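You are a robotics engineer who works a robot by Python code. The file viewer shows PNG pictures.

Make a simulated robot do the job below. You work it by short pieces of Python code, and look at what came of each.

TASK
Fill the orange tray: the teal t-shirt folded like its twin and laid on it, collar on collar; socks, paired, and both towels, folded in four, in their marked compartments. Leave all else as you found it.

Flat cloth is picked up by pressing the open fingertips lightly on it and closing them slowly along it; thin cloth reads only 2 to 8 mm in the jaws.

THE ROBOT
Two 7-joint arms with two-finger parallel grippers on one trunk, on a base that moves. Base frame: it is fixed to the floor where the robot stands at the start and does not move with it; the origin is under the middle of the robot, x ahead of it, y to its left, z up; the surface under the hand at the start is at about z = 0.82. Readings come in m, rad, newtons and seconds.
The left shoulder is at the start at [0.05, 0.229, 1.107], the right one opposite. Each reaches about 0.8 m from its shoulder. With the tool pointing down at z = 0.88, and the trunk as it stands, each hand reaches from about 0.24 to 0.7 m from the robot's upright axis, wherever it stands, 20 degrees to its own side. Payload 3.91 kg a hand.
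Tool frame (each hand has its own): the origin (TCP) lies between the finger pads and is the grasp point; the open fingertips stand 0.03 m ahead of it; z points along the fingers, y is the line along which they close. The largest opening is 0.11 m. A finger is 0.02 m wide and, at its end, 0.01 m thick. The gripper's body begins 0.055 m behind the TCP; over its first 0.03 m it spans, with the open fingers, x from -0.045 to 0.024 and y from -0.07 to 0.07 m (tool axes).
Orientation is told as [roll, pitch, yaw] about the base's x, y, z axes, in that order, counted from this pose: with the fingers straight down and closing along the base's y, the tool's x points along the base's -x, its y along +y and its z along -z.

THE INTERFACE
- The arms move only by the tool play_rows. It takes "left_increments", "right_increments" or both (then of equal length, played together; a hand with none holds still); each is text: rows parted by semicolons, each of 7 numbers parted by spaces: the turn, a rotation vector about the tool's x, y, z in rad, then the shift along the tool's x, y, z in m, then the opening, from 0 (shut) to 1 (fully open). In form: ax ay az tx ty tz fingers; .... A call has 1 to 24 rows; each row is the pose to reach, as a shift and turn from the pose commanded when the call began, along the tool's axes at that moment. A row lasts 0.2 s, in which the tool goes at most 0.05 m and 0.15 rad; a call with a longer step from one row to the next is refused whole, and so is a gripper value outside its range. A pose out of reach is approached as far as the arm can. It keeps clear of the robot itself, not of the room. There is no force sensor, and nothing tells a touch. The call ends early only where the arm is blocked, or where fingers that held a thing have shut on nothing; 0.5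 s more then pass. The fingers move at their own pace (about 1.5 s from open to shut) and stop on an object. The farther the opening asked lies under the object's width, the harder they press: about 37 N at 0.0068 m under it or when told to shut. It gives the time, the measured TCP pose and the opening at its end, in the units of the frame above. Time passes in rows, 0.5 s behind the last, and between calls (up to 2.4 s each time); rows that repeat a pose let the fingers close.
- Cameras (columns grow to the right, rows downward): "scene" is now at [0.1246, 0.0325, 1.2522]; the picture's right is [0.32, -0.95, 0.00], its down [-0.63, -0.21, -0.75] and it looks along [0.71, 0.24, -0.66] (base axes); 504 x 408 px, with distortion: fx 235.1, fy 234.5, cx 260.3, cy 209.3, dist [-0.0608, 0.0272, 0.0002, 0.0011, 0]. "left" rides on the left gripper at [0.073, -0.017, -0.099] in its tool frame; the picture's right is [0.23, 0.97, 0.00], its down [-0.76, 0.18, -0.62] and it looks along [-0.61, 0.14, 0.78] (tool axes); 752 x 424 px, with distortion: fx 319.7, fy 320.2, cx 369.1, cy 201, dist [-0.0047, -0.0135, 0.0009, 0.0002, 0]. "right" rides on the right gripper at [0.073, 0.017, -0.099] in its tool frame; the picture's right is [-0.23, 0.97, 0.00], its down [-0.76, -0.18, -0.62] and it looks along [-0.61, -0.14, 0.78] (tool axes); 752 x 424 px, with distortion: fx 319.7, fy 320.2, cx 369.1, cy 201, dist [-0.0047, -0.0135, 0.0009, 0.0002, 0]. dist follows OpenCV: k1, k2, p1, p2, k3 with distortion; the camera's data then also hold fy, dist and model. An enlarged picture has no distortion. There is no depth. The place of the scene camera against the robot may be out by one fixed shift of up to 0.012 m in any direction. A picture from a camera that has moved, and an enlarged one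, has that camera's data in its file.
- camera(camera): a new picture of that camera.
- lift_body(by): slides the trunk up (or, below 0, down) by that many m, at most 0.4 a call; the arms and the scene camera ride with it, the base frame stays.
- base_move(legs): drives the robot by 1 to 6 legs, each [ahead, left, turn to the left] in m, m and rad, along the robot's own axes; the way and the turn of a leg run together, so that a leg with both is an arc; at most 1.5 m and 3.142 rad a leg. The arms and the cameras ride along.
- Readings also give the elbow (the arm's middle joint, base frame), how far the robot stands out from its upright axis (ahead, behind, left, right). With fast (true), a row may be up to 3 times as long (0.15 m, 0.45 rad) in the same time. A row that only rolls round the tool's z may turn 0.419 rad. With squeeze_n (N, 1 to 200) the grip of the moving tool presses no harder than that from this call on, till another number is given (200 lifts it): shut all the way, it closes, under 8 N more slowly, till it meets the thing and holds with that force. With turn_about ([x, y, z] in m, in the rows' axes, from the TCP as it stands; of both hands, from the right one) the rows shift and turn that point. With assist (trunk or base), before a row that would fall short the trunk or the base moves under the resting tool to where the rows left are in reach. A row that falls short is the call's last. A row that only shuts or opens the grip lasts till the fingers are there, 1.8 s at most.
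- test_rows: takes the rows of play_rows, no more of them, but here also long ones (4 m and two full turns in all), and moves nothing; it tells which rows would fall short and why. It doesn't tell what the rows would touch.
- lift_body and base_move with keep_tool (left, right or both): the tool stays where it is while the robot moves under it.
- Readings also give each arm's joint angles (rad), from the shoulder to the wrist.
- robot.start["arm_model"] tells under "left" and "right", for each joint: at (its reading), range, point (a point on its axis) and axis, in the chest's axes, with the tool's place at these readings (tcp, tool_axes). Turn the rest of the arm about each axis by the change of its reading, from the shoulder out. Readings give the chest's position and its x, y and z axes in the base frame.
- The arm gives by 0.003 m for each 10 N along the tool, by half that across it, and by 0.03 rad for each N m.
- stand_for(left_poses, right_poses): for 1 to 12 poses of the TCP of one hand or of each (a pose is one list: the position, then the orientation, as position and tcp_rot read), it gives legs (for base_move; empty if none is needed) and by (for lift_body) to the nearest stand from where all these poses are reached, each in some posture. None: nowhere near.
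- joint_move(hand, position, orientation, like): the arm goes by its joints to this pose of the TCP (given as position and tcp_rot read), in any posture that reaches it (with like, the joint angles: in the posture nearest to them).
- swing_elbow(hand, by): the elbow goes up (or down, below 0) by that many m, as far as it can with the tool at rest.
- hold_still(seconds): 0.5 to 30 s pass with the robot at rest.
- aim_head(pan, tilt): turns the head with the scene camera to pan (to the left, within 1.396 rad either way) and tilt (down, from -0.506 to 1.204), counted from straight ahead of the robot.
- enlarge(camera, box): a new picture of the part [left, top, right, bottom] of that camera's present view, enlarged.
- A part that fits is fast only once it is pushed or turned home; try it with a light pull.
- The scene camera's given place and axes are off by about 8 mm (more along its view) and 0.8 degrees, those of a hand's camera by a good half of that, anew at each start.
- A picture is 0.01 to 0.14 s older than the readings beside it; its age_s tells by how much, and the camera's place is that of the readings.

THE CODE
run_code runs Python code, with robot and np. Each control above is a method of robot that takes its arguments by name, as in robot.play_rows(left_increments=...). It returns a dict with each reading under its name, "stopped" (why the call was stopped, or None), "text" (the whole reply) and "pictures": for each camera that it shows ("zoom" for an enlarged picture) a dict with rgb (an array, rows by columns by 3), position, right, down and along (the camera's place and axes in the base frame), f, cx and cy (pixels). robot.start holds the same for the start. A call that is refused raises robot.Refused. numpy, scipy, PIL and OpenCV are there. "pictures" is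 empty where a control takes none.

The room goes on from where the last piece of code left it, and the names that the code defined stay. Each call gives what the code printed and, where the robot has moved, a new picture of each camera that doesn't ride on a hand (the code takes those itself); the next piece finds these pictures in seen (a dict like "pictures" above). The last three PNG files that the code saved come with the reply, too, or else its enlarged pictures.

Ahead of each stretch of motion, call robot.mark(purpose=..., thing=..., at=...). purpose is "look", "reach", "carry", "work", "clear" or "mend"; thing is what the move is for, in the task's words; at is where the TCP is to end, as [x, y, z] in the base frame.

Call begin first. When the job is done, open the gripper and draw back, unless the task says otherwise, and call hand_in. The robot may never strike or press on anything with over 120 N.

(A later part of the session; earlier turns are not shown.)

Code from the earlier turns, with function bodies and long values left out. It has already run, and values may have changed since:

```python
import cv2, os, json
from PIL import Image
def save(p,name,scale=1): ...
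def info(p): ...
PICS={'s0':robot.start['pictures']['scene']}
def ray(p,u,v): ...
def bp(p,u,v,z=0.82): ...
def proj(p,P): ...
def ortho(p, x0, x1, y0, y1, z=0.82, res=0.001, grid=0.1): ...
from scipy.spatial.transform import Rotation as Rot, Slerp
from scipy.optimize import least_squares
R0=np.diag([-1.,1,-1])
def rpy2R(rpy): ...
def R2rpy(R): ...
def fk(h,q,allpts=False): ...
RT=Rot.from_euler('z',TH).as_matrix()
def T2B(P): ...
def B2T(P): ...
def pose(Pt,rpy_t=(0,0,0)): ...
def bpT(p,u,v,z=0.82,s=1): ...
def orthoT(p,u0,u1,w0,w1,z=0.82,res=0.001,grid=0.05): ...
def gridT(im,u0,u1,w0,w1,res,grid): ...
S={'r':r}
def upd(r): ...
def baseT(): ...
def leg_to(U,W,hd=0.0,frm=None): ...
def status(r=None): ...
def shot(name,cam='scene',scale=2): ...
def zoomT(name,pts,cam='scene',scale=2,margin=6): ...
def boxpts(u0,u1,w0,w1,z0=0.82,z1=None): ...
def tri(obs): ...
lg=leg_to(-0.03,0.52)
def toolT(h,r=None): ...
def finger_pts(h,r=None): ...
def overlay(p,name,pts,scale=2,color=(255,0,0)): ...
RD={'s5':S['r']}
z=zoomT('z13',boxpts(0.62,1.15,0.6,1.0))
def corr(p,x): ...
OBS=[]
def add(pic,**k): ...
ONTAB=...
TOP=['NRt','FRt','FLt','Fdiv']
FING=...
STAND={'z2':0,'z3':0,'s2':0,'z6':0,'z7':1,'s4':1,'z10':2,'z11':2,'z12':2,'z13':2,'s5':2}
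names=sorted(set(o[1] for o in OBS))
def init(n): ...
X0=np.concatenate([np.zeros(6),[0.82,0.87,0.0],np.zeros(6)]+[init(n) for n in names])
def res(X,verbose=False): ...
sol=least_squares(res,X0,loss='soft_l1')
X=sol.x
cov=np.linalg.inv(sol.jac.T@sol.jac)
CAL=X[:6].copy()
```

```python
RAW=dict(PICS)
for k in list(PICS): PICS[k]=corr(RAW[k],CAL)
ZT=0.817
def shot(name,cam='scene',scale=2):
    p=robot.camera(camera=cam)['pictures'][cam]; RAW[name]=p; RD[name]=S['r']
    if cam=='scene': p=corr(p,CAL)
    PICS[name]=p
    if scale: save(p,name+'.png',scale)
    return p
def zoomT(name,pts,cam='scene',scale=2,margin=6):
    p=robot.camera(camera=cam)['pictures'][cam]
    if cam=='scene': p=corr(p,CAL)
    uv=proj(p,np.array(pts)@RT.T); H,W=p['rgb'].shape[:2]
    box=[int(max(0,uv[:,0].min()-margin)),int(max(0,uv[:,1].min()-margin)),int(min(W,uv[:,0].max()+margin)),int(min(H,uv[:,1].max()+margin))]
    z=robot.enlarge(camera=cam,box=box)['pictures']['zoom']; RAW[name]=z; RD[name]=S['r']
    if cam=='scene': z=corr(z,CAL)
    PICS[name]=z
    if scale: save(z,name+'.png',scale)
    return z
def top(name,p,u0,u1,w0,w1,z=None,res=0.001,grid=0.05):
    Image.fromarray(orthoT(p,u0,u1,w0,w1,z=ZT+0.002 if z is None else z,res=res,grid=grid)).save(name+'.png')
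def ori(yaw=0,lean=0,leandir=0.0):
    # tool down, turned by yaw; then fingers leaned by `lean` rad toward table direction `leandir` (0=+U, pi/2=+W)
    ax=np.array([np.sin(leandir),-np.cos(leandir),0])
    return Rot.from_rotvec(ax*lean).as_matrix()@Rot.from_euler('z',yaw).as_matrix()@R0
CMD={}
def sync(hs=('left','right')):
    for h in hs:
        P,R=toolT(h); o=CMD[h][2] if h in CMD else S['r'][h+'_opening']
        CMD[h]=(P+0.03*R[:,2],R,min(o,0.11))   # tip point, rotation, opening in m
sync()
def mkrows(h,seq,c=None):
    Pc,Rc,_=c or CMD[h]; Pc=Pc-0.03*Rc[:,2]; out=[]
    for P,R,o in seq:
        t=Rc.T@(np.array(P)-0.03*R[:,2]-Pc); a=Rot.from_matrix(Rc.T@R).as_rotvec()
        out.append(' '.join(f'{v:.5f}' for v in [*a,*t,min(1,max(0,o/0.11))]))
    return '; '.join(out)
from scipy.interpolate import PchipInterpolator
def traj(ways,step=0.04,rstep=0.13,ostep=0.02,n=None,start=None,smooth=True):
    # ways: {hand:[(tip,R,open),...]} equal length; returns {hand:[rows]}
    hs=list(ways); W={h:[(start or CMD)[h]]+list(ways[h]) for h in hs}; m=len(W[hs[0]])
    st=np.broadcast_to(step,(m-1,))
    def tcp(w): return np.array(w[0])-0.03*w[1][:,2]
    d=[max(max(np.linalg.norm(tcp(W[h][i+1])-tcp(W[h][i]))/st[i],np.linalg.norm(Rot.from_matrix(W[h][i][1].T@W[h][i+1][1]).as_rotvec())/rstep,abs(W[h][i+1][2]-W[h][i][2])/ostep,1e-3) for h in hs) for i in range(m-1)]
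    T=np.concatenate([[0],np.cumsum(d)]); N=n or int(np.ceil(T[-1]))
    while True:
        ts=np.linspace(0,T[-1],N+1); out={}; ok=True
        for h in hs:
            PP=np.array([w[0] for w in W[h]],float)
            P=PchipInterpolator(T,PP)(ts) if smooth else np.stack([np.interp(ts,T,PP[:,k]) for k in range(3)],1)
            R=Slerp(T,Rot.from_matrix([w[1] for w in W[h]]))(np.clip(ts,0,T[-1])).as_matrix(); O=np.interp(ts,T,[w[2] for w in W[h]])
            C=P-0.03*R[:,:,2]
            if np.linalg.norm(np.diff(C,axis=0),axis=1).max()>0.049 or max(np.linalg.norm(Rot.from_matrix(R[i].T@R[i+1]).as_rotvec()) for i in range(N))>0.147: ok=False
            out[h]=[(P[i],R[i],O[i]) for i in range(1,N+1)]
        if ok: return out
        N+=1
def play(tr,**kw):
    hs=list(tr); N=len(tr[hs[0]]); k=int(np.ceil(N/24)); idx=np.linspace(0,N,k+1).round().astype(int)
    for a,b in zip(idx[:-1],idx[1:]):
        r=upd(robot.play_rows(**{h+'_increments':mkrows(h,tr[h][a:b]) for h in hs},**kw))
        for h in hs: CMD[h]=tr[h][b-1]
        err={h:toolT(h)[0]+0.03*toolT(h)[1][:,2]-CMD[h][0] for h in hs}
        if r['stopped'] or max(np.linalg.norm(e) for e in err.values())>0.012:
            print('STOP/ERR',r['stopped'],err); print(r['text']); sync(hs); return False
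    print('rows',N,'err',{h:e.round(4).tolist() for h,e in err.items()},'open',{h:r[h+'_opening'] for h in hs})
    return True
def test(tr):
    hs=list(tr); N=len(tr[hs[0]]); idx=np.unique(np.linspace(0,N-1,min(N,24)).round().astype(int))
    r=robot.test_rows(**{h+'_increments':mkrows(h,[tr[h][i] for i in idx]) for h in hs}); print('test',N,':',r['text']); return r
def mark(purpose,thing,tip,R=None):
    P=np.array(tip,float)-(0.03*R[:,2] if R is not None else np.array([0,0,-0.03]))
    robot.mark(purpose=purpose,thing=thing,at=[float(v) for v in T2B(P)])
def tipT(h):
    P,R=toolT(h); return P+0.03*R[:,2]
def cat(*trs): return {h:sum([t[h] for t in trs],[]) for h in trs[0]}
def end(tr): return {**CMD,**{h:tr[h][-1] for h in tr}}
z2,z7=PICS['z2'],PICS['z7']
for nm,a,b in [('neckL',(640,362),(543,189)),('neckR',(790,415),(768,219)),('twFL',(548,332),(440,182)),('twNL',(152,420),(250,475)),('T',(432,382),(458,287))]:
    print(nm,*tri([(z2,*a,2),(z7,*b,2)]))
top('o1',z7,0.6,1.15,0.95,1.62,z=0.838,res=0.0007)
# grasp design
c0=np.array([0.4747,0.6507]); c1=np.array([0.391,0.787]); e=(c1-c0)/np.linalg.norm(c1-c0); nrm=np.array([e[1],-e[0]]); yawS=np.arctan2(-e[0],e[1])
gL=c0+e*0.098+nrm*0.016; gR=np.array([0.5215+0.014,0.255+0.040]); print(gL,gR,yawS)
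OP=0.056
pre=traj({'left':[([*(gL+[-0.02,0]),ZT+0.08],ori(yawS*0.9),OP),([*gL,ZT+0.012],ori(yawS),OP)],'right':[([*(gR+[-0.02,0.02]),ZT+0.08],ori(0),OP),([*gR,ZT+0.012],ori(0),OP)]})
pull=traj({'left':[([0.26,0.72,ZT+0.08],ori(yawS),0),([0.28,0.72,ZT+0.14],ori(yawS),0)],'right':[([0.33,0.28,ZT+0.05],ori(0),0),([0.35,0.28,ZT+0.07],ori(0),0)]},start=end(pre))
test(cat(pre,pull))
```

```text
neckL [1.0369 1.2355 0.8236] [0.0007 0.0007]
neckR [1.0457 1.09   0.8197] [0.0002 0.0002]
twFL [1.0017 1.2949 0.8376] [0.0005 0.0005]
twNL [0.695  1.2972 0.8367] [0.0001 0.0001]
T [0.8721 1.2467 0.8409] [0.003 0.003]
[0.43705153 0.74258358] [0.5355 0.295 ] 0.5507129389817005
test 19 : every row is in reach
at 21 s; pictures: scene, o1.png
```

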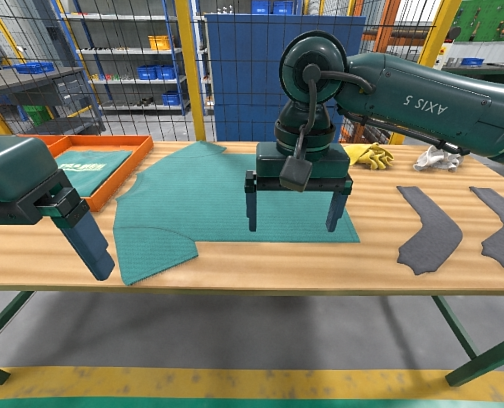

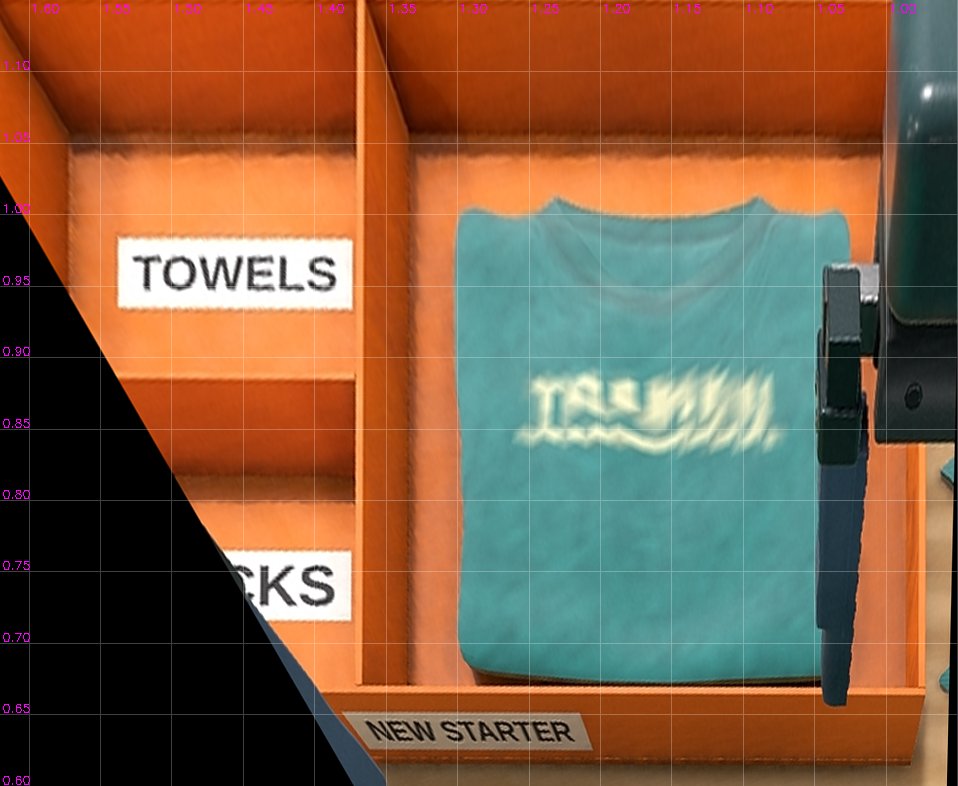

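```python
mark('reach','teal t-shirt (near sleeve and hem corner)',[*gL,ZT])
play(pre); status()
p=shot('s6',scale=0)
a=shot('hl1','left',0); overlay(a,'hl1',finger_pts('left'),scale=1)
b=shot('hr1','right',0); overlay(b,'hr1',finger_pts('right'),scale=1)
z=zoomT('z14',boxpts(0.37,0.6,0.2,0.85),scale=0); overlay(z,'z14',np.vstack([finger_pts('left'),finger_pts('right')]))
```

```text
rows 8 err {'left': [-0.0001, -0.0002, -0.0001], 'right': [-0.0001, -0.0, 0.0]} open {'left': 0.0562, 'right': 0.0558}
t=23.4 stopped=None base=[-0.026  0.517  0.01 ] chestz=1.1061
 left: T=[0.4369 0.7423 0.8589] rpyT=[ 0.    -0.003  0.553] open=0.0562 elbowT=[0.257 0.909 1.223] q=[-1.049, 2.534, 0.635, 1.768, -1.194, 0.93, -1.761]
 right: T=[0.5355 0.295  0.859 ] rpyT=[-0.002  0.001 -0.001] open=0.0558 elbowT=[0.29  0.124 1.07 ] q=[1.433, 0.606, -1.525, 1.274, -1.67, 1.508, -2.466]
at 23 s; pictures: scene, hl1.png, hr1.png, z14.png
```

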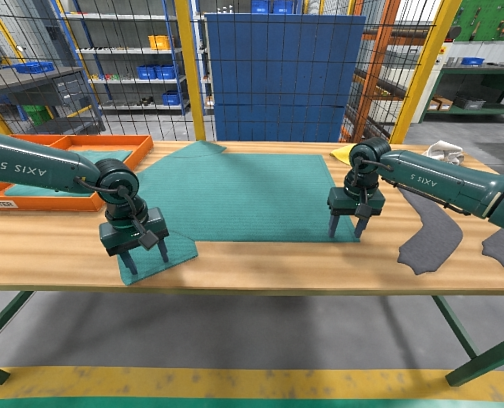

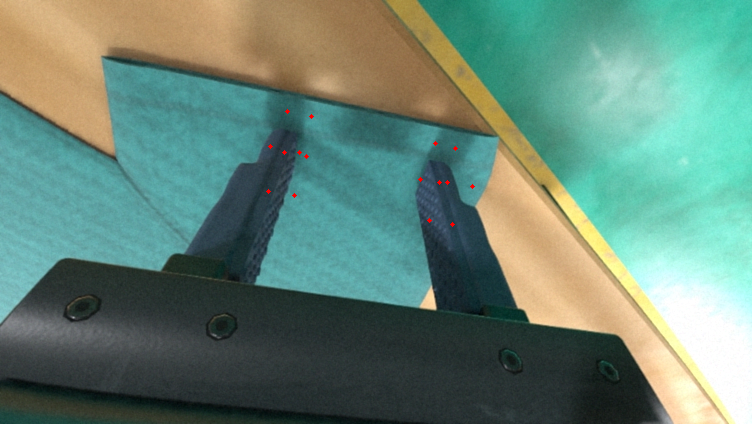

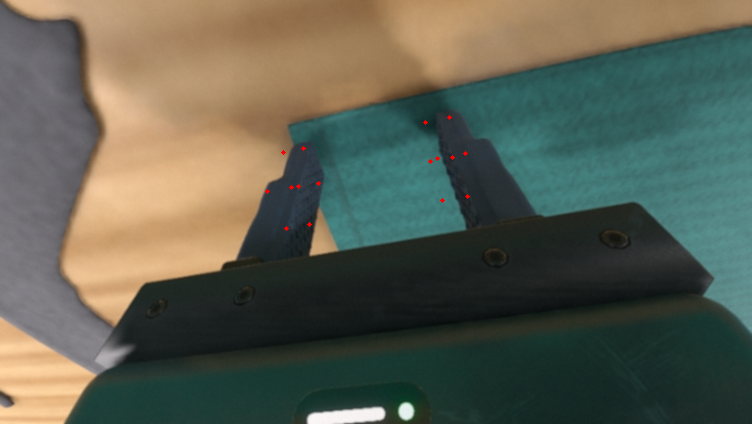

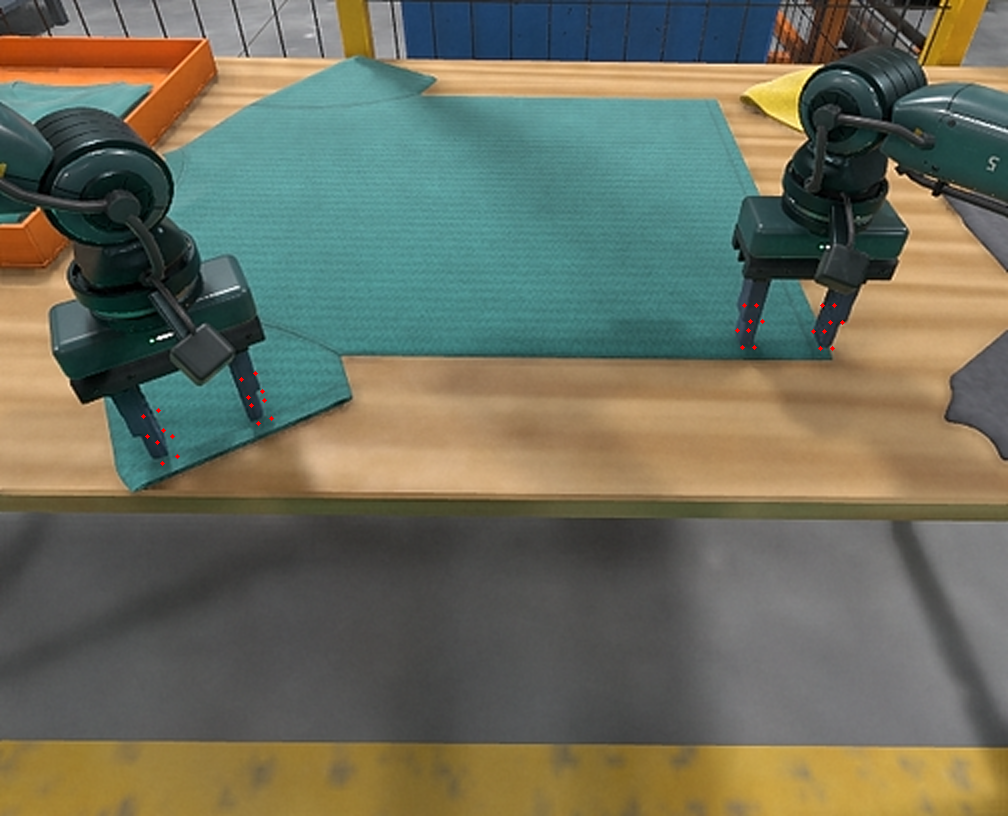

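```python
gL=gL-nrm*0.004; gR=gR+[0,0.003]
t=traj({'left':[([*gL,ZT-0.002],ori(yawS),OP)],'right':[([*gR,ZT-0.002],ori(0),OP)]},step=0.006)
play(t); status()
a=shot('hl1','left',1); b=shot('hr1','right',1)
```

```text
rows 3 err {'left': [0.0022, 0.0002, 0.0084], 'right': [-0.0002, -0.001, 0.0051]} open {'left': 0.0558, 'right': 0.0562}
t=24.5 stopped=None base=[-0.026  0.517  0.01 ] chestz=1.1067
 left: T=[0.4354 0.7406 0.8534] rpyT=[-0.005 -0.012  0.553] open=0.0558 elbowT=[0.259 0.907 1.221] q=[-1.059, 2.541, 0.63, 1.773, -1.213, 0.904, -1.745]
 right: T=[0.5352 0.2972 0.8501] rpyT=[-0.005 -0.004 -0.004] open=0.0562 elbowT=[0.29  0.126 1.066] q=[1.417, 0.595, -1.532, 1.264, -1.682, 1.489, -2.463]
at 24 s; pictures: scene, hl1.png, hr1.png
```

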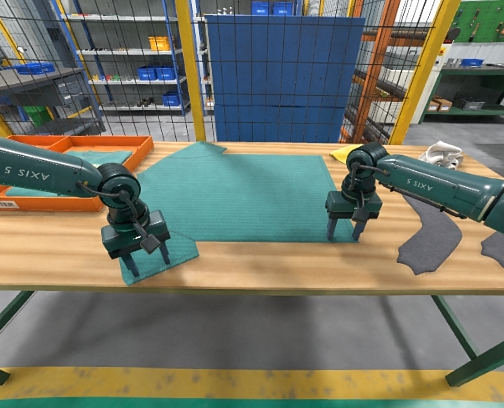

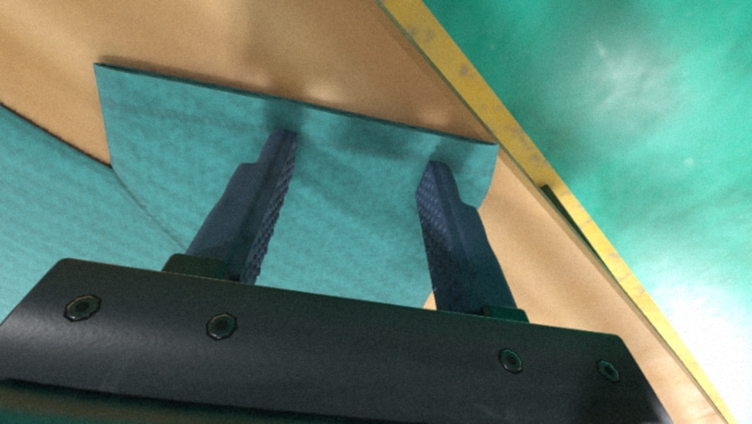

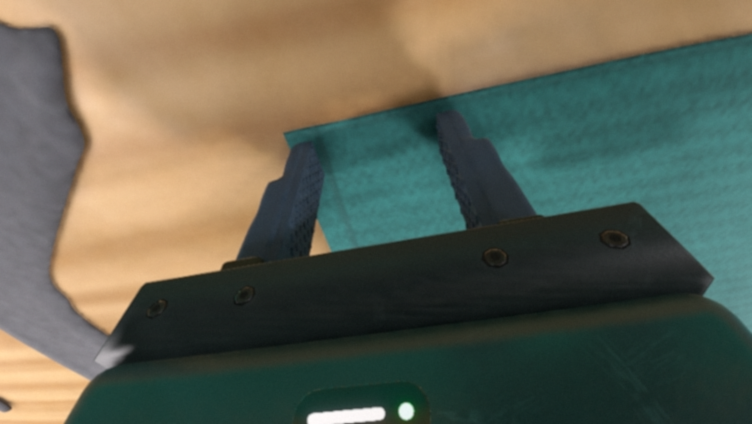

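```python
zL,zR=0.8212,0.818
gL2=gL-e*0.018; gR2=gR+[0,0.022]
t0=traj({'left':[([*gL,zL],ori(yawS),OP)],'right':[([*gR,zR],ori(0),OP)]},n=1)
t1=traj({'left':[([*gL2,zL],ori(yawS),0)],'right':[([*gR2,zR],ori(0),0)]},n=9,start=end(t0))
t2=traj({'left':[([*gL2,zL],ori(yawS),0)],'right':[([*gR2,zR],ori(0),0)]},n=2,start=end(t1))
t3=traj({'left':[([*(gL2+[-0.005,0]),zL+0.03],ori(yawS),0)],'right':[([*(gR2+[-0.005,0]),zR+0.03],ori(0),0)]},n=3,start=end(t2))
mark('work','teal t-shirt (pinch the near side)',t3['left'][-1][0])
play(cat(t0,t1,t2,t3)); status()
a=shot('hl1','left',1); b=shot('hr1','right',1)
z=zoomT('z14',boxpts(0.37,0.6,0.2,0.85))
```

```text
rows 15 err {'left': [-0.0002, -0.0003, 0.0004], 'right': [-0.0001, -0.0002, 0.0002]} open {'left': 0.004, 'right': 0.0032}
t=28.0 stopped=None base=[-0.026  0.517  0.01 ] chestz=1.1066
 left: T=[0.438  0.7249 0.8816] rpyT=[0.002 0.004 0.549] open=0.004 elbowT=[0.257 0.907 1.227] q=[-1.038, 2.539, 0.71, 1.77, -1.182, 1.004, -1.738]
 right: T=[0.5303 0.3199 0.8782] rpyT=[-0.004 -0.002 -0.002] open=0.0032 elbowT=[0.295 0.132 1.078] q=[1.461, 0.572, -1.515, 1.312, -1.662, 1.545, -2.398]
at 28 s; pictures: scene, hl1.png, hr1.png, z14.png
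```

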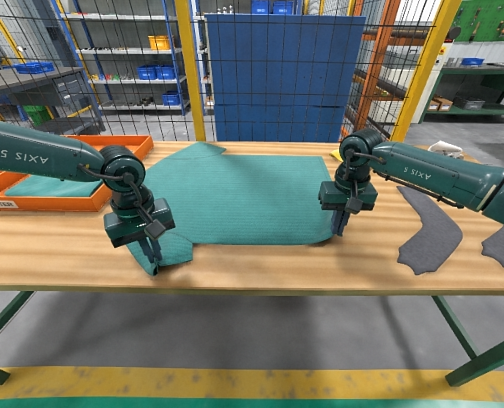

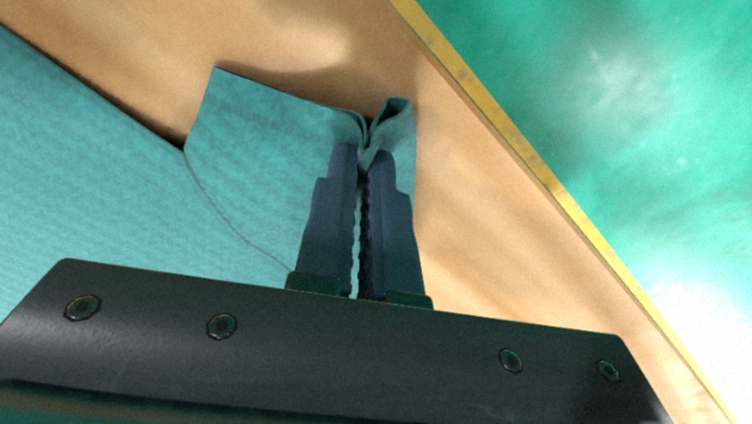

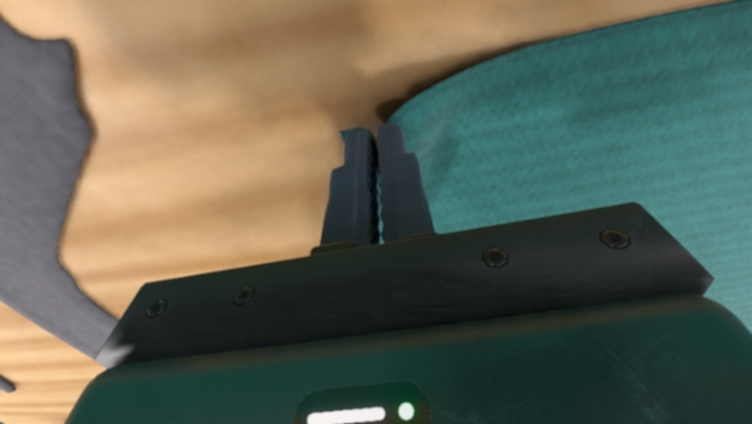

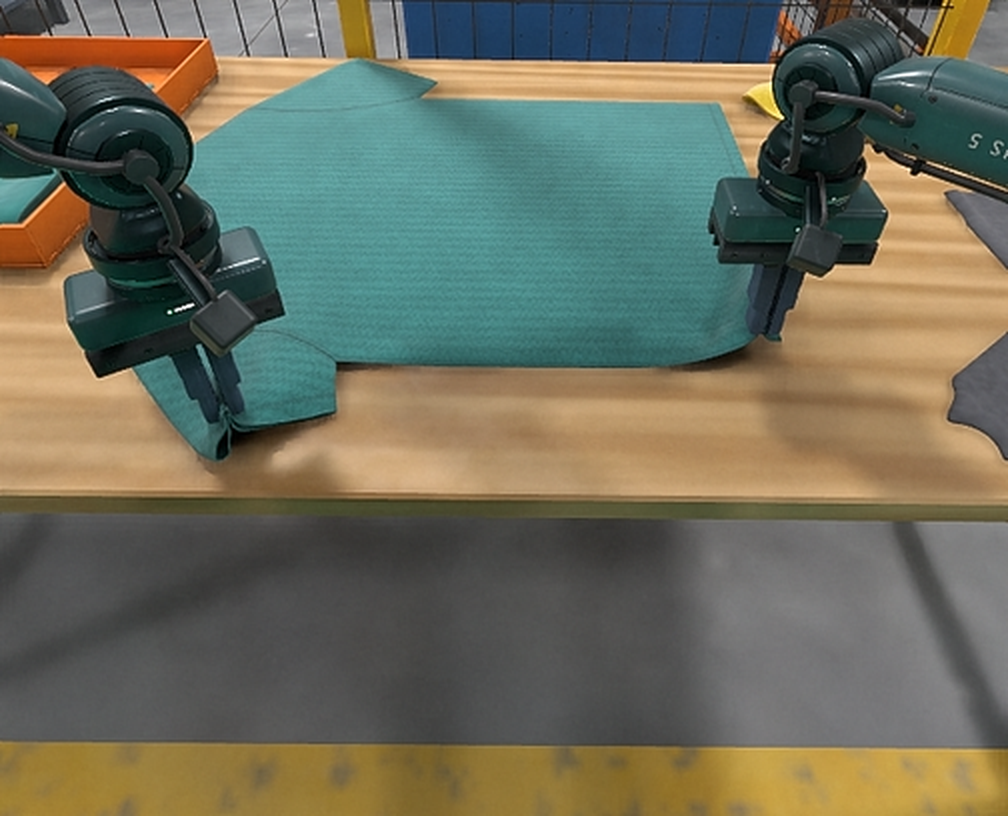

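```python
wL=gL2[1]-0.02; wR=gR2[1]-0.02
t=traj({'left':[([0.35,wL+0.009,ZT+0.06],ori(yawS),0),([0.246,wL,ZT+0.085],ori(yawS),0)],
        'right':[([0.44,wR+0.009,ZT+0.04],ori(0),0),([0.338,wR,ZT+0.045],ori(0),0)]},step=0.02)
mark('work','teal t-shirt (draw it near)',t['left'][-1][0])
play(t); status()
z=zoomT('z15',boxpts(0.3,1.0,0.2,0.98))
top('o1',z,0.3,1.1,0.1,1.1)
a=shot('hl1','left',1)
```

```text
rows 10 err {'left': [0.0012, -0.0001, 0.0], 'right': [0.0002, -0.0002, 0.0001]} open {'left': 0.004, 'right': 0.0032}
t=30.6 stopped=None base=[-0.026  0.517  0.01 ] chestz=1.1067
 left: T=[0.2474 0.7049 0.932 ] rpyT=[0.005 0.002 0.551] open=0.004 elbowT=[0.176 0.957 1.268] q=[-0.696, 2.332, 0.707, 2.506, -1.319, 1.051, -1.223]
 right: T=[0.3382 0.2998 0.8921] rpyT=[-0.002  0.    -0.002] open=0.0032 elbowT=[0.206 0.03  1.087] q=[1.459, 1.018, -1.532, 2.19, -1.651, 1.56, -1.962]
at 31 s; pictures: scene, z15.png, o1.png, hl1.png
```

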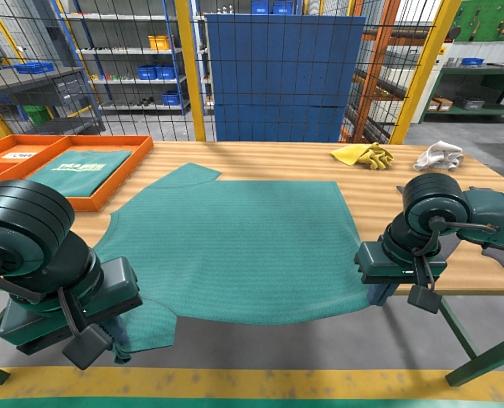

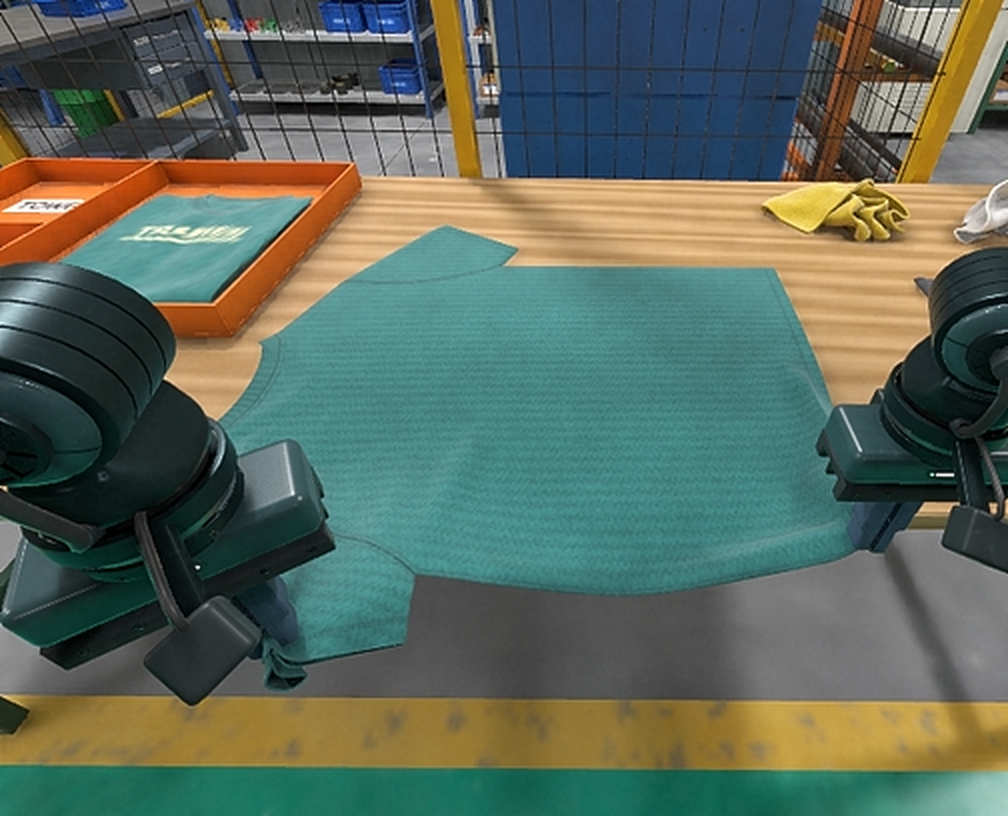

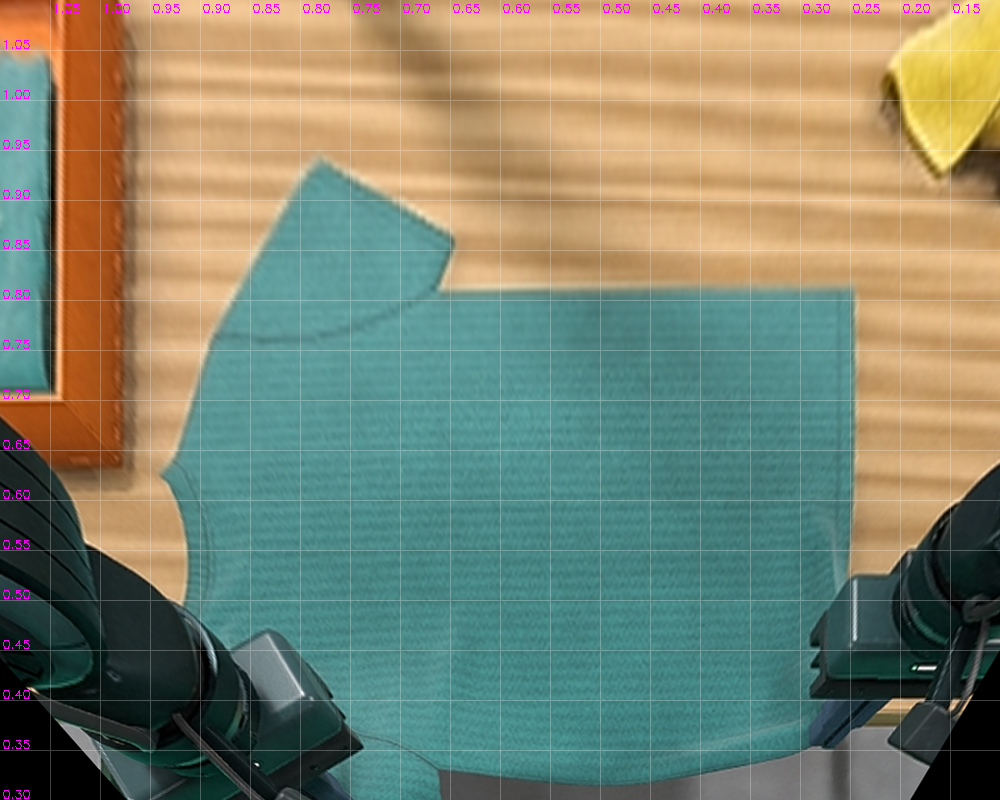

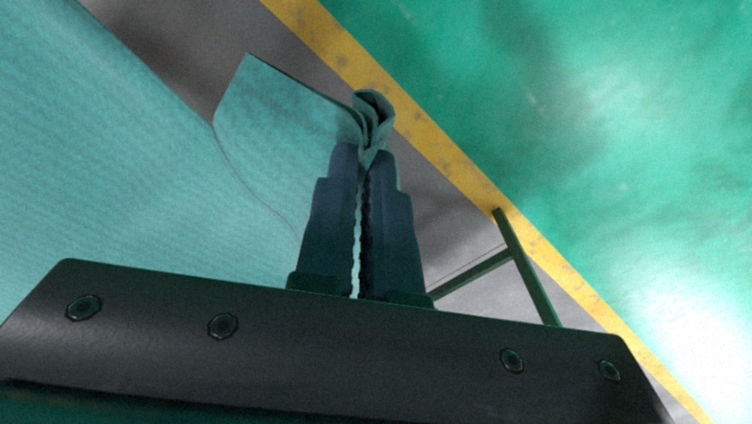

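```python
wL=0.712; wR=0.300
t=traj({'left':[([0.275,wL,ZT+0.135],ori(yawS,0.1,np.pi),0),([0.32,wL,ZT+0.175],ori(yawS,0.2,np.pi),0)],
        'right':[([0.347,wR,ZT+0.07],ori(0,0.1,np.pi),0),([0.362,wR,ZT+0.085],ori(0,0.2,np.pi),0)]},step=0.025)
mark('work','teal t-shirt (fold the near side over)',[0.44,wL,ZT+0.175])
test(t)
play(t)
r=upd(robot.base_move(legs=[leg_to(baseT()[0]+0.115,baseT()[1],baseT()[2])])); sync(); status()
z=zoomT('z15',boxpts(0.38,1.0,0.2,0.98,ZT,ZT+0.1))
a=shot('hl1','left',1); b=shot('hr1','right',1)
```

```text
test 5 : every row is in reach
rows 5 err {'left': [-0.0004, 0.0001, 0.0005], 'right': [-0.0001, -0.0, 0.0005]} open {'left': 0.004, 'right': 0.0032}
t=34.2 stopped=None base=[0.088 0.512 0.007] chestz=1.1068
 left: T=[0.44   0.7128 1.0214] rpyT=[0.106 0.169 0.561] open=0.004 elbowT=[0.297 0.94  1.283] q=[-0.686, 2.398, 0.836, 2.028, -0.864, 1.403, -1.669]
 right: T=[0.483  0.3008 0.9318] rpyT=[-0.002  0.197 -0.001] open=0.0032 elbowT=[0.351 0.054 1.099] q=[1.525, 0.899, -1.478, 1.929, -1.405, 1.735, -2.087]
at 35 s; pictures: scene, z15.png, hl1.png, hr1.png
```

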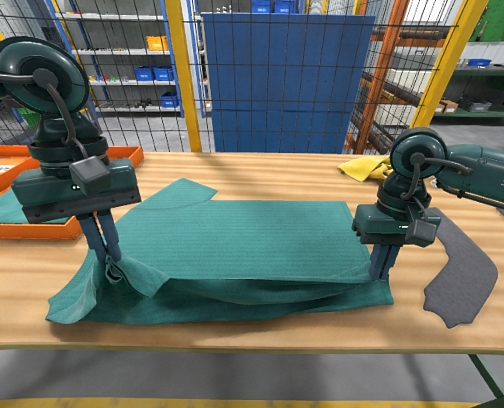

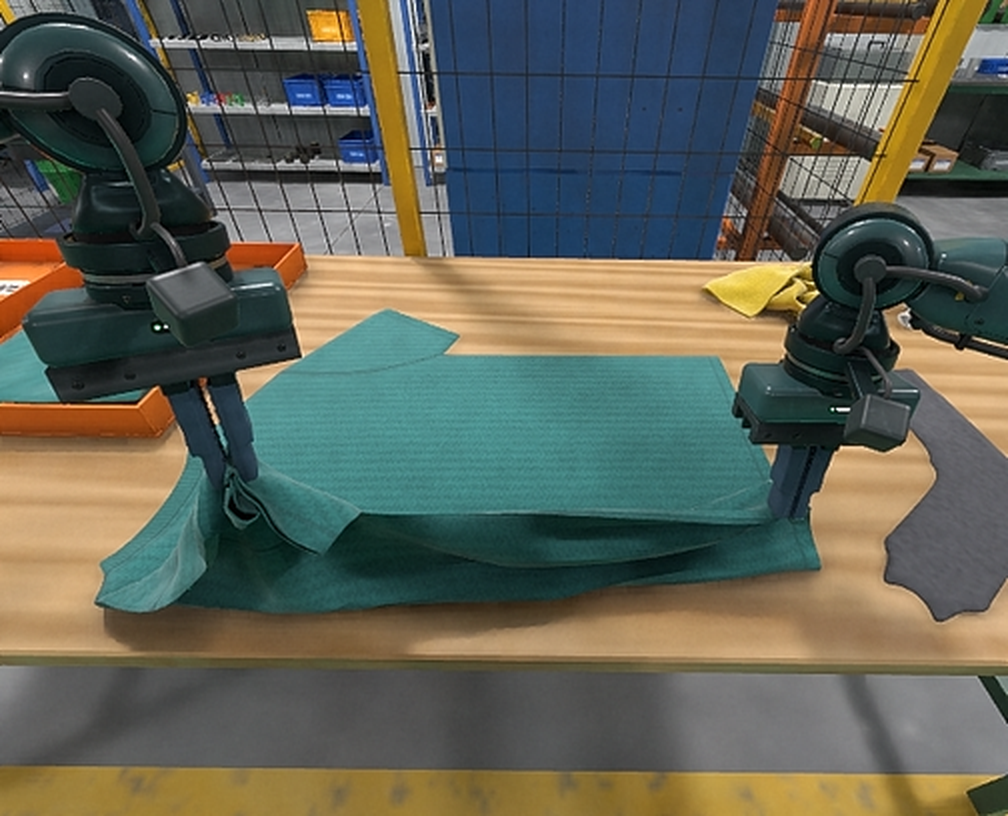

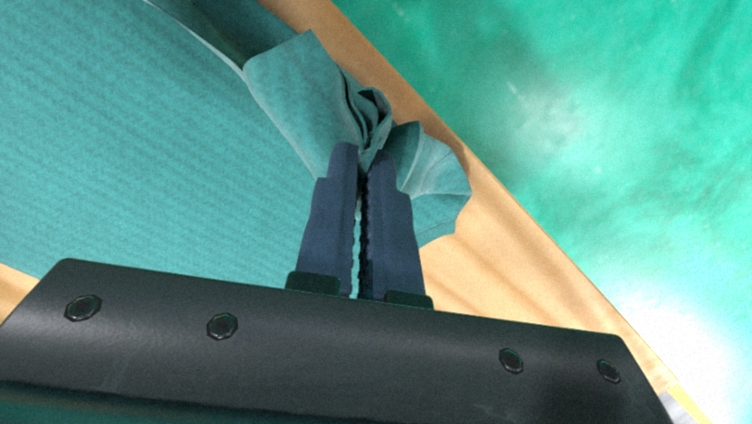

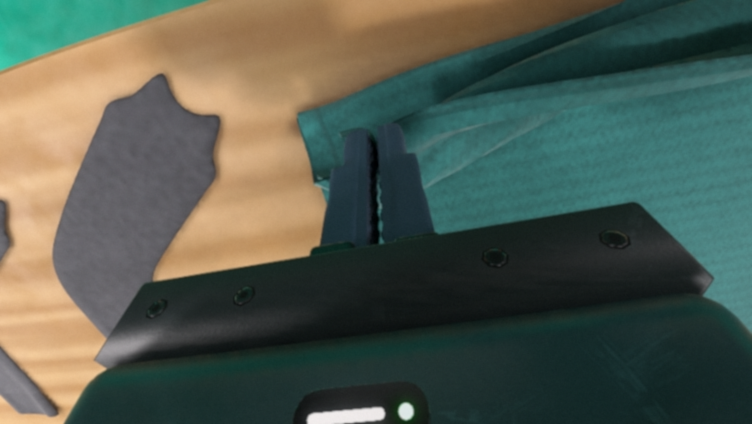

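```python
z=zoomT('z16',boxpts(0.42,0.52,0.22,0.5,ZT,ZT+0.1))
z=zoomT('z17',boxpts(0.42,0.5,0.55,0.95,ZT,ZT+0.18))
z=robot.enlarge(camera='right',box=[270,60,530,230])['pictures']['zoom']; save(z,'z18.png',1)
```

```text
at 35 s; pictures: z16.png, z17.png, z18.png
```

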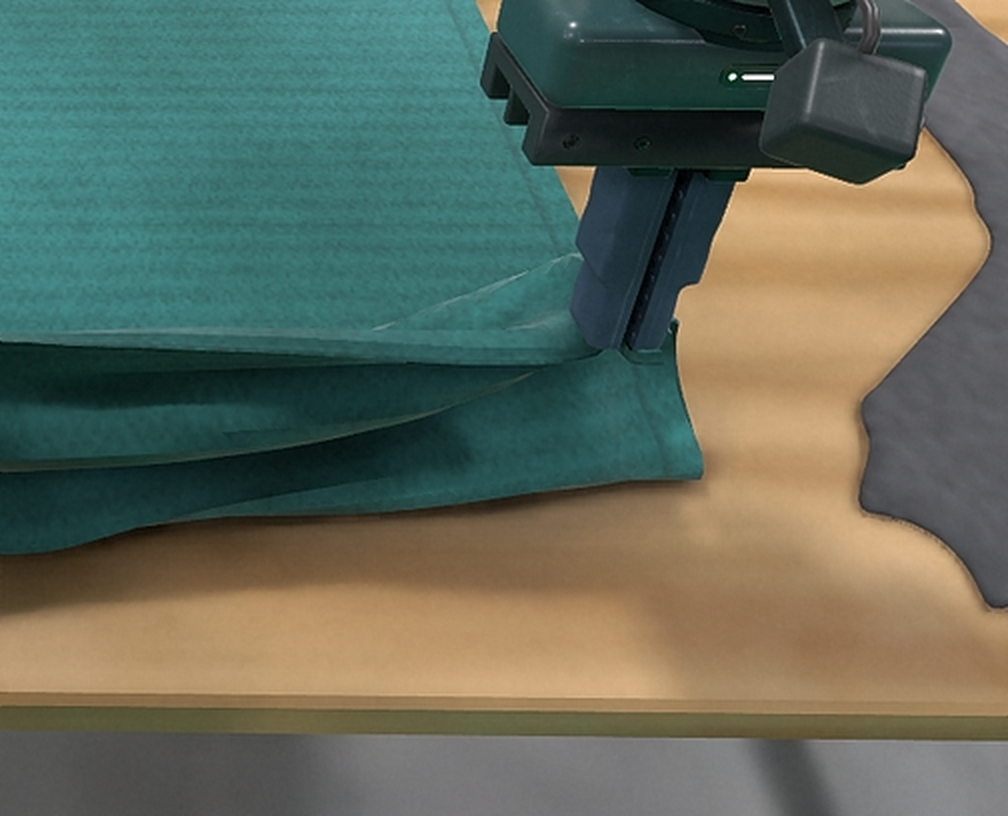

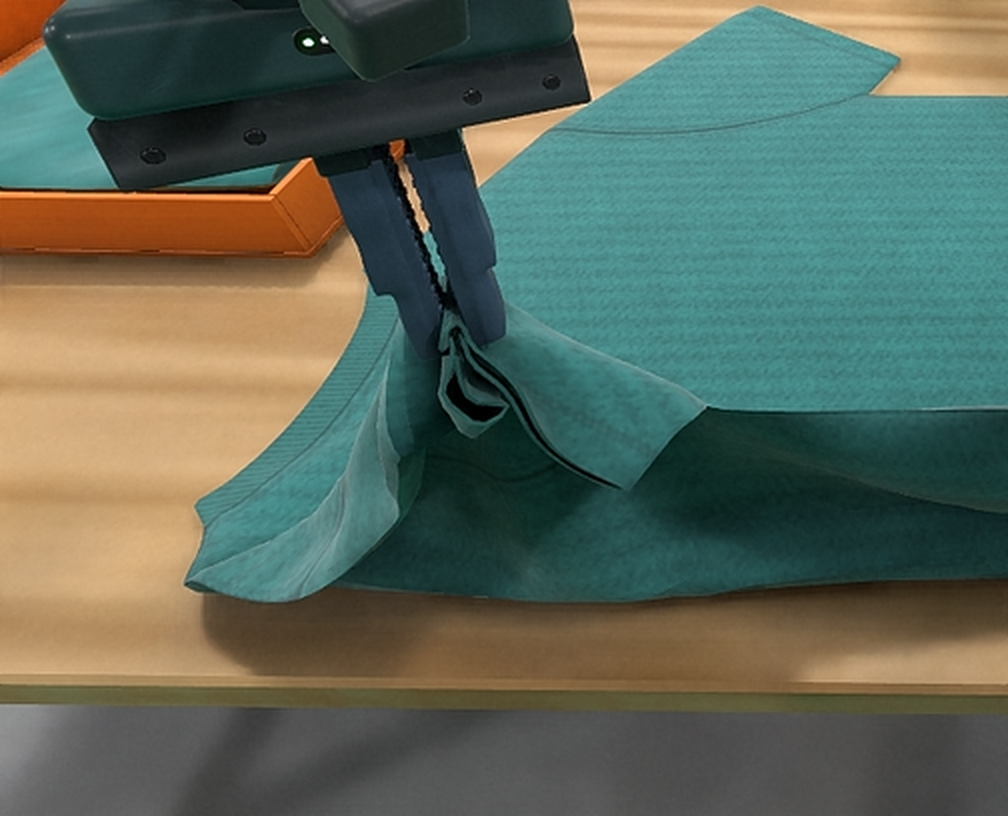

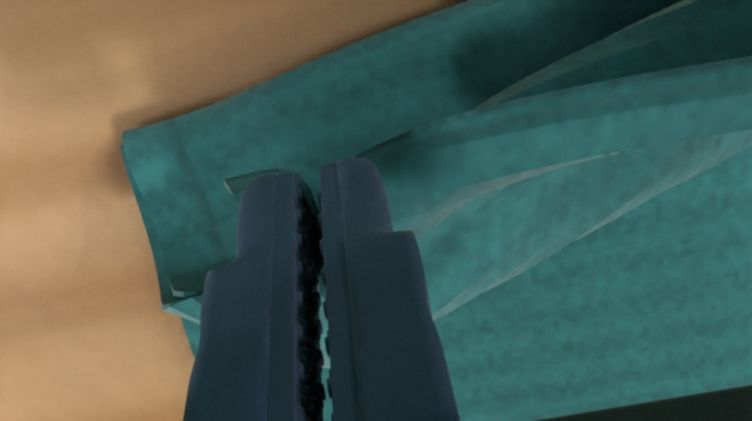

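```python
t=traj({'left':[([0.53,0.72,ZT+0.125],ori(yawS*0.6,0.35,np.pi),0),([0.59,0.722,ZT+0.065],ori(yawS*0.3,0.5,np.pi),0),([0.611,0.722,ZT+0.022],ori(yawS*0.1,0.55,np.pi),0)],
        'right':[([0.495,0.296,ZT+0.06],ori(0,0.33,np.pi),0),([0.505,0.292,ZT+0.035],ori(0,0.45,np.pi),0),([0.508,0.290,ZT+0.016],ori(0,0.5,np.pi),0)]},step=0.022)
mark('work','teal t-shirt (fold the near side over)',t['left'][-1][0],t['left'][-1][1])
r=test(t)
if 'every row' in r['text']:
    play(t); status()
    z=zoomT('z15',boxpts(0.38,1.0,0.2,0.98,ZT,ZT+0.05))
    top('o1',z,0.35,1.0,0.15,1.05,z=ZT+0.006)
    a=shot('hl1','left',1)
```

```text
test 12 : left hand would fall short: row 7, 8, 9, 10, 11, 12 (row 7: joint 1, 2 at its end (1 is at the shoulder); short by 0.02 m and 0.052 rad; another posture of the arm reaches the last pose; with assist the robot looks for a place from which the rows are in reach)
at 35 s; pictures: scene
```

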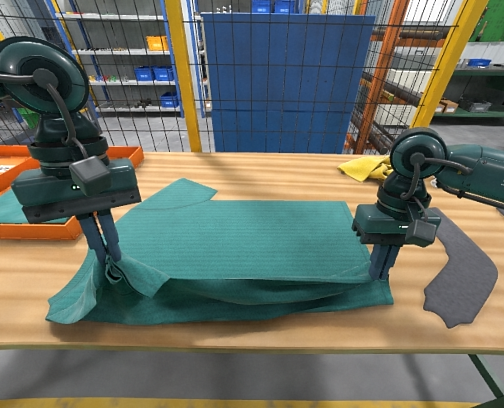

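```python
r=upd(robot.base_move(legs=[leg_to(0.205,baseT()[1],baseT()[2])],keep_tool='both')); sync(); status()
t=traj({'left':[([0.53,0.72,ZT+0.125],ori(yawS*0.6,0.35,np.pi),0),([0.59,0.722,ZT+0.065],ori(yawS*0.3,0.5,np.pi),0),([0.611,0.722,ZT+0.022],ori(yawS*0.1,0.55,np.pi),0)],
        'right':[([0.495,0.296,ZT+0.06],ori(0,0.33,np.pi),0),([0.505,0.292,ZT+0.035],ori(0,0.45,np.pi),0),([0.508,0.290,ZT+0.016],ori(0,0.5,np.pi),0)]},step=0.022)
r=test(t)
if 'every row' in r['text']:
    play(t); status()
    z=zoomT('z15',boxpts(0.40,1.0,0.2,0.98,ZT,ZT+0.05))
    top('o1',z,0.35,1.0,0.15,1.05,z=ZT+0.006)
    a=shot('hl1','left',1)
```

```text
t=37.8 stopped=None base=[0.208 0.511 0.   ] chestz=1.1068
 left: T=[0.4426 0.7112 1.0218] rpyT=[0.11  0.167 0.559] open=0.004 elbowT=[0.359 0.975 1.282] q=[-0.466, 2.238, 0.829, 2.438, -0.808, 1.367, -1.44]
 right: T=[0.4833 0.2991 0.9316] rpyT=[-0.     0.199 -0.004] open=0.0032 elbowT=[0.419 0.017 1.097] q=[1.491, 1.089, -1.438, 2.379, -1.36, 1.693, -1.827]
test 12 : left hand would fall short: row 11, 12 (row 11: joint 1, 2 at its end (1 is at the shoulder); short by 0.012 m and 0.035 rad; another posture of the arm reaches the last pose; with assist the robot looks for a place from which the rows are in reach)
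at 38 s; pictures: scene
```

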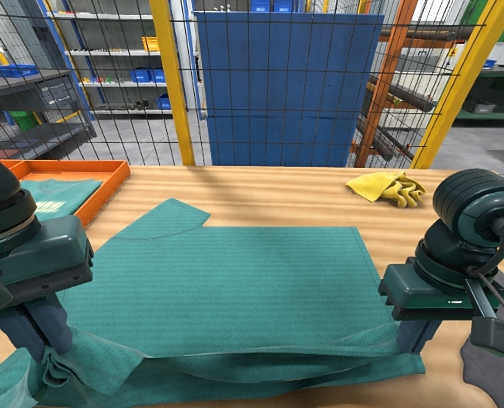

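```python
for ln in [0.45,0.4,0.35,0.3,0.2]:
    t=traj({'left':[([0.53,0.72,ZT+0.125],ori(yawS*0.6,0.2+(ln-0.2)*0.5,np.pi),0),([0.59,0.722,ZT+0.065],ori(yawS*0.3,0.2+(ln-0.2)*0.85,np.pi),0),([0.611,0.722,ZT+0.022],ori(yawS*0.1,ln,np.pi),0)],
        'right':[([0.495,0.296,ZT+0.06],ori(0,0.33,np.pi),0),([0.505,0.292,ZT+0.035],ori(0,0.45,np.pi),0),([0.508,0.290,ZT+0.016],ori(0,0.5,np.pi),0)]},step=0.022)
    r=test(t)
    if 'every row' in r['text']: break
if 'every row' in r['text']:
    print(ln); play(t); status()
    z=zoomT('z15',boxpts(0.40,1.0,0.2,0.98,ZT,ZT+0.05))
    top('o1',z,0.35,1.0,0.15,1.05,z=ZT+0.006)
    a=shot('hl1','left',1)
```

```text
test 12 : left hand would fall short: row 12 (row 12: joint 1, 2 at its end (1 is at the shoulder); short by 0.015 m and 0.035 rad; another posture of the arm reaches the last pose; with assist the robot looks for a place from which the rows are in reach)
test 12 : left hand would fall short: row 12 (row 12: joint 1, 2 at its end (1 is at the shoulder); short by 0.005 m and 0.017 rad; another posture of the arm reaches the last pose; with assist the robot looks for a place from which the rows are in reach)
test 12 : every row is in reach
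0.35
rows 12 err {'left': [0.0006, 0.0006, -0.0002], 'right': [0.0006, 0.0002, 0.0004]} open {'left': 0.004, 'right': 0.0032}
t=41.2 stopped=None base=[0.208 0.511 0.   ] chestz=1.1069
 left: T=[0.6219 0.7225 0.867 ] rpyT=[0.023 0.349 0.06 ] open=0.004 elbowT=[0.503 0.906 1.196] q=[-1.171, 2.534, 0.796, 1.688, -0.986, 1.271, -2.34]
 right: T=[0.523  0.2901 0.8597] rpyT=[0.005 0.499 0.003] open=0.0032 elbowT=[0.448 0.04  1.06 ] q=[1.323, 0.956, -1.539, 1.993, -1.337, 1.721, -2.084]
at 41 s; pictures: scene, z15.png, o1.png, hl1.png
```

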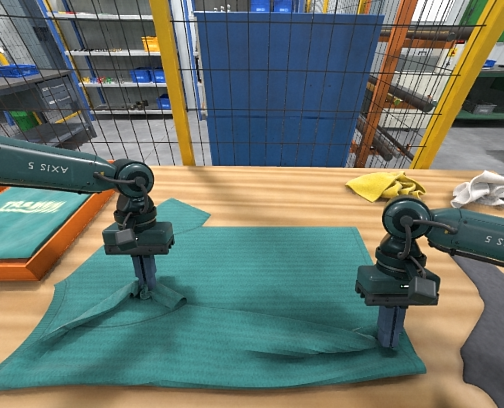

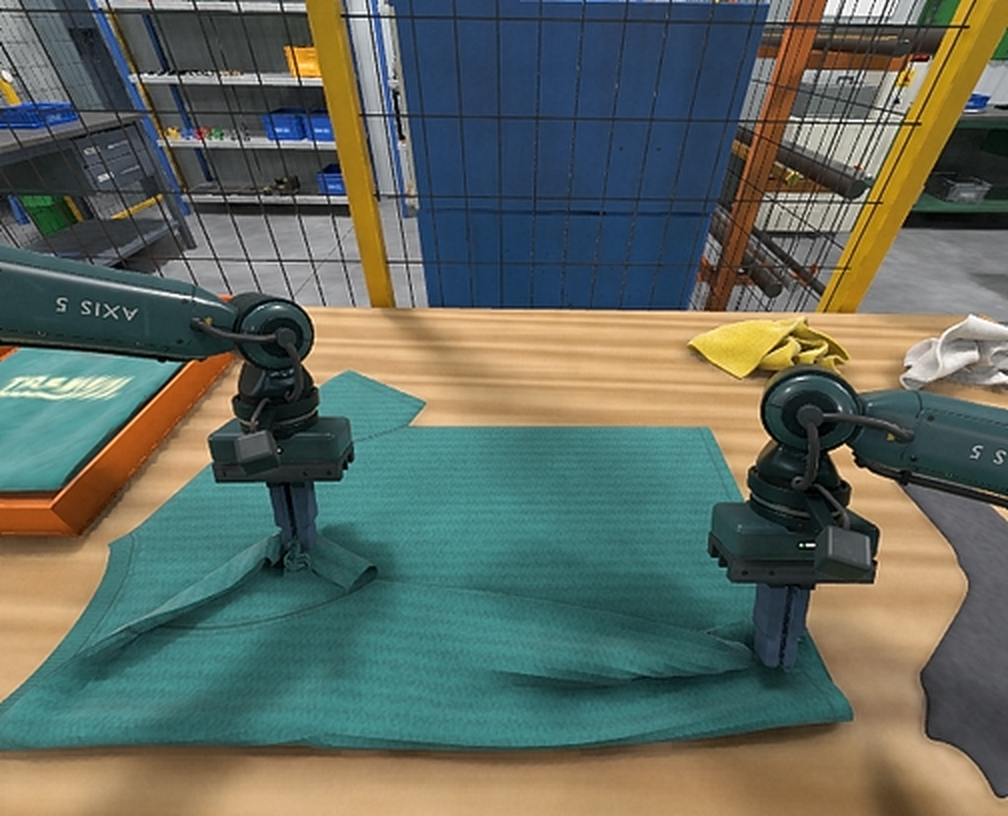

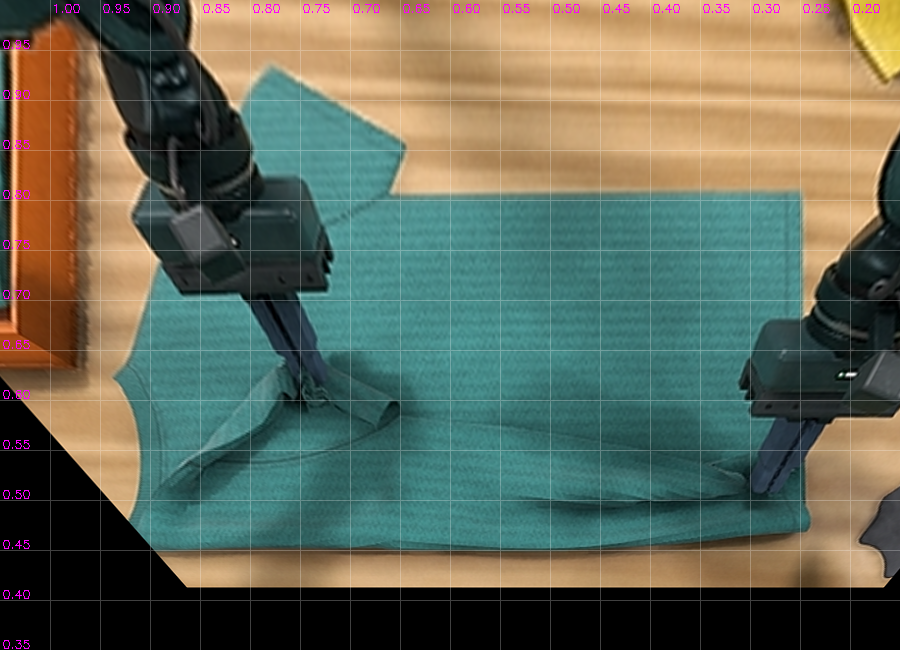

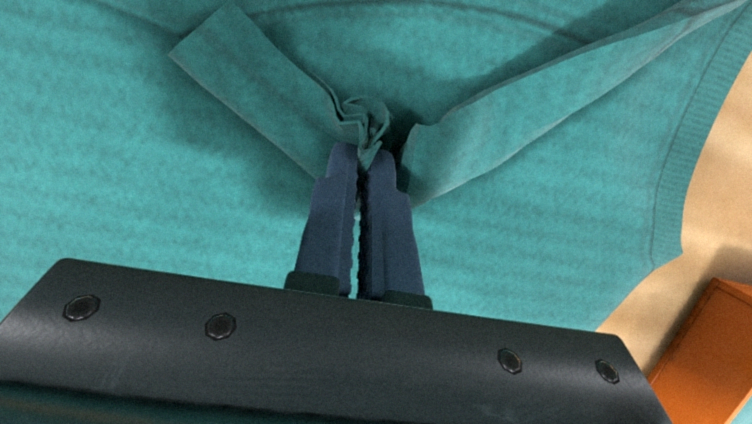

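```python
t=traj({'left':[([0.53,0.722,ZT+0.12],ori(0.1,0.4,np.pi),0),([0.43,0.72,ZT+0.165],ori(0.1,0.45,np.pi),0),([0.385,0.72,ZT+0.15],ori(0.1,0.5,np.pi),0),([0.395,0.72,ZT+0.14],ori(0.1,0.5,np.pi),0)],
        'right':[([0.48,0.290,ZT+0.075],ori(0,0.55,np.pi),0),([0.41,0.288,ZT+0.09],ori(0,0.6,np.pi),0),([0.365,0.286,ZT+0.06],ori(0,0.65,np.pi),0),([0.375,0.286,ZT+0.048],ori(0,0.65,np.pi),0)]},step=0.025)
mark('mend','teal t-shirt (near fold too deep)',t['left'][-1][0],t['left'][-1][1])
r=test(t)
if 'every row' in r['text']:
    play(t); status()
    p=shot('s7'); top('o1',p,0.35,1.0,0.15,1.05,z=ZT+0.004)
    b=shot('hr1','right',1)
```

```text
test 13 : every row is in reach
rows 13 err {'left': [0.0002, 0.0001, -0.0005], 'right': [-0.0002, 0.0005, -0.0001]} open {'left': 0.004, 'right': 0.0032}
t=44.5 stopped=None base=[0.208 0.511 0.   ] chestz=1.1072
 left: T=[0.4097 0.7201 0.9828] rpyT=[0.056 0.501 0.116] open=0.004 elbowT=[0.391 0.98  1.252] q=[-0.679, 2.213, 0.777, 2.433, -0.768, 1.401, -1.936]
 right: T=[0.3931 0.2864 0.8887] rpyT=[0.003 0.655 0.001] open=0.0032 elbowT=[0.398 0.008 1.066] q=[1.279, 1.15, -1.541, 2.393, -1.201, 1.7, -1.869]
at 45 s; pictures: scene, s7.png, o1.png, hr1.png
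```

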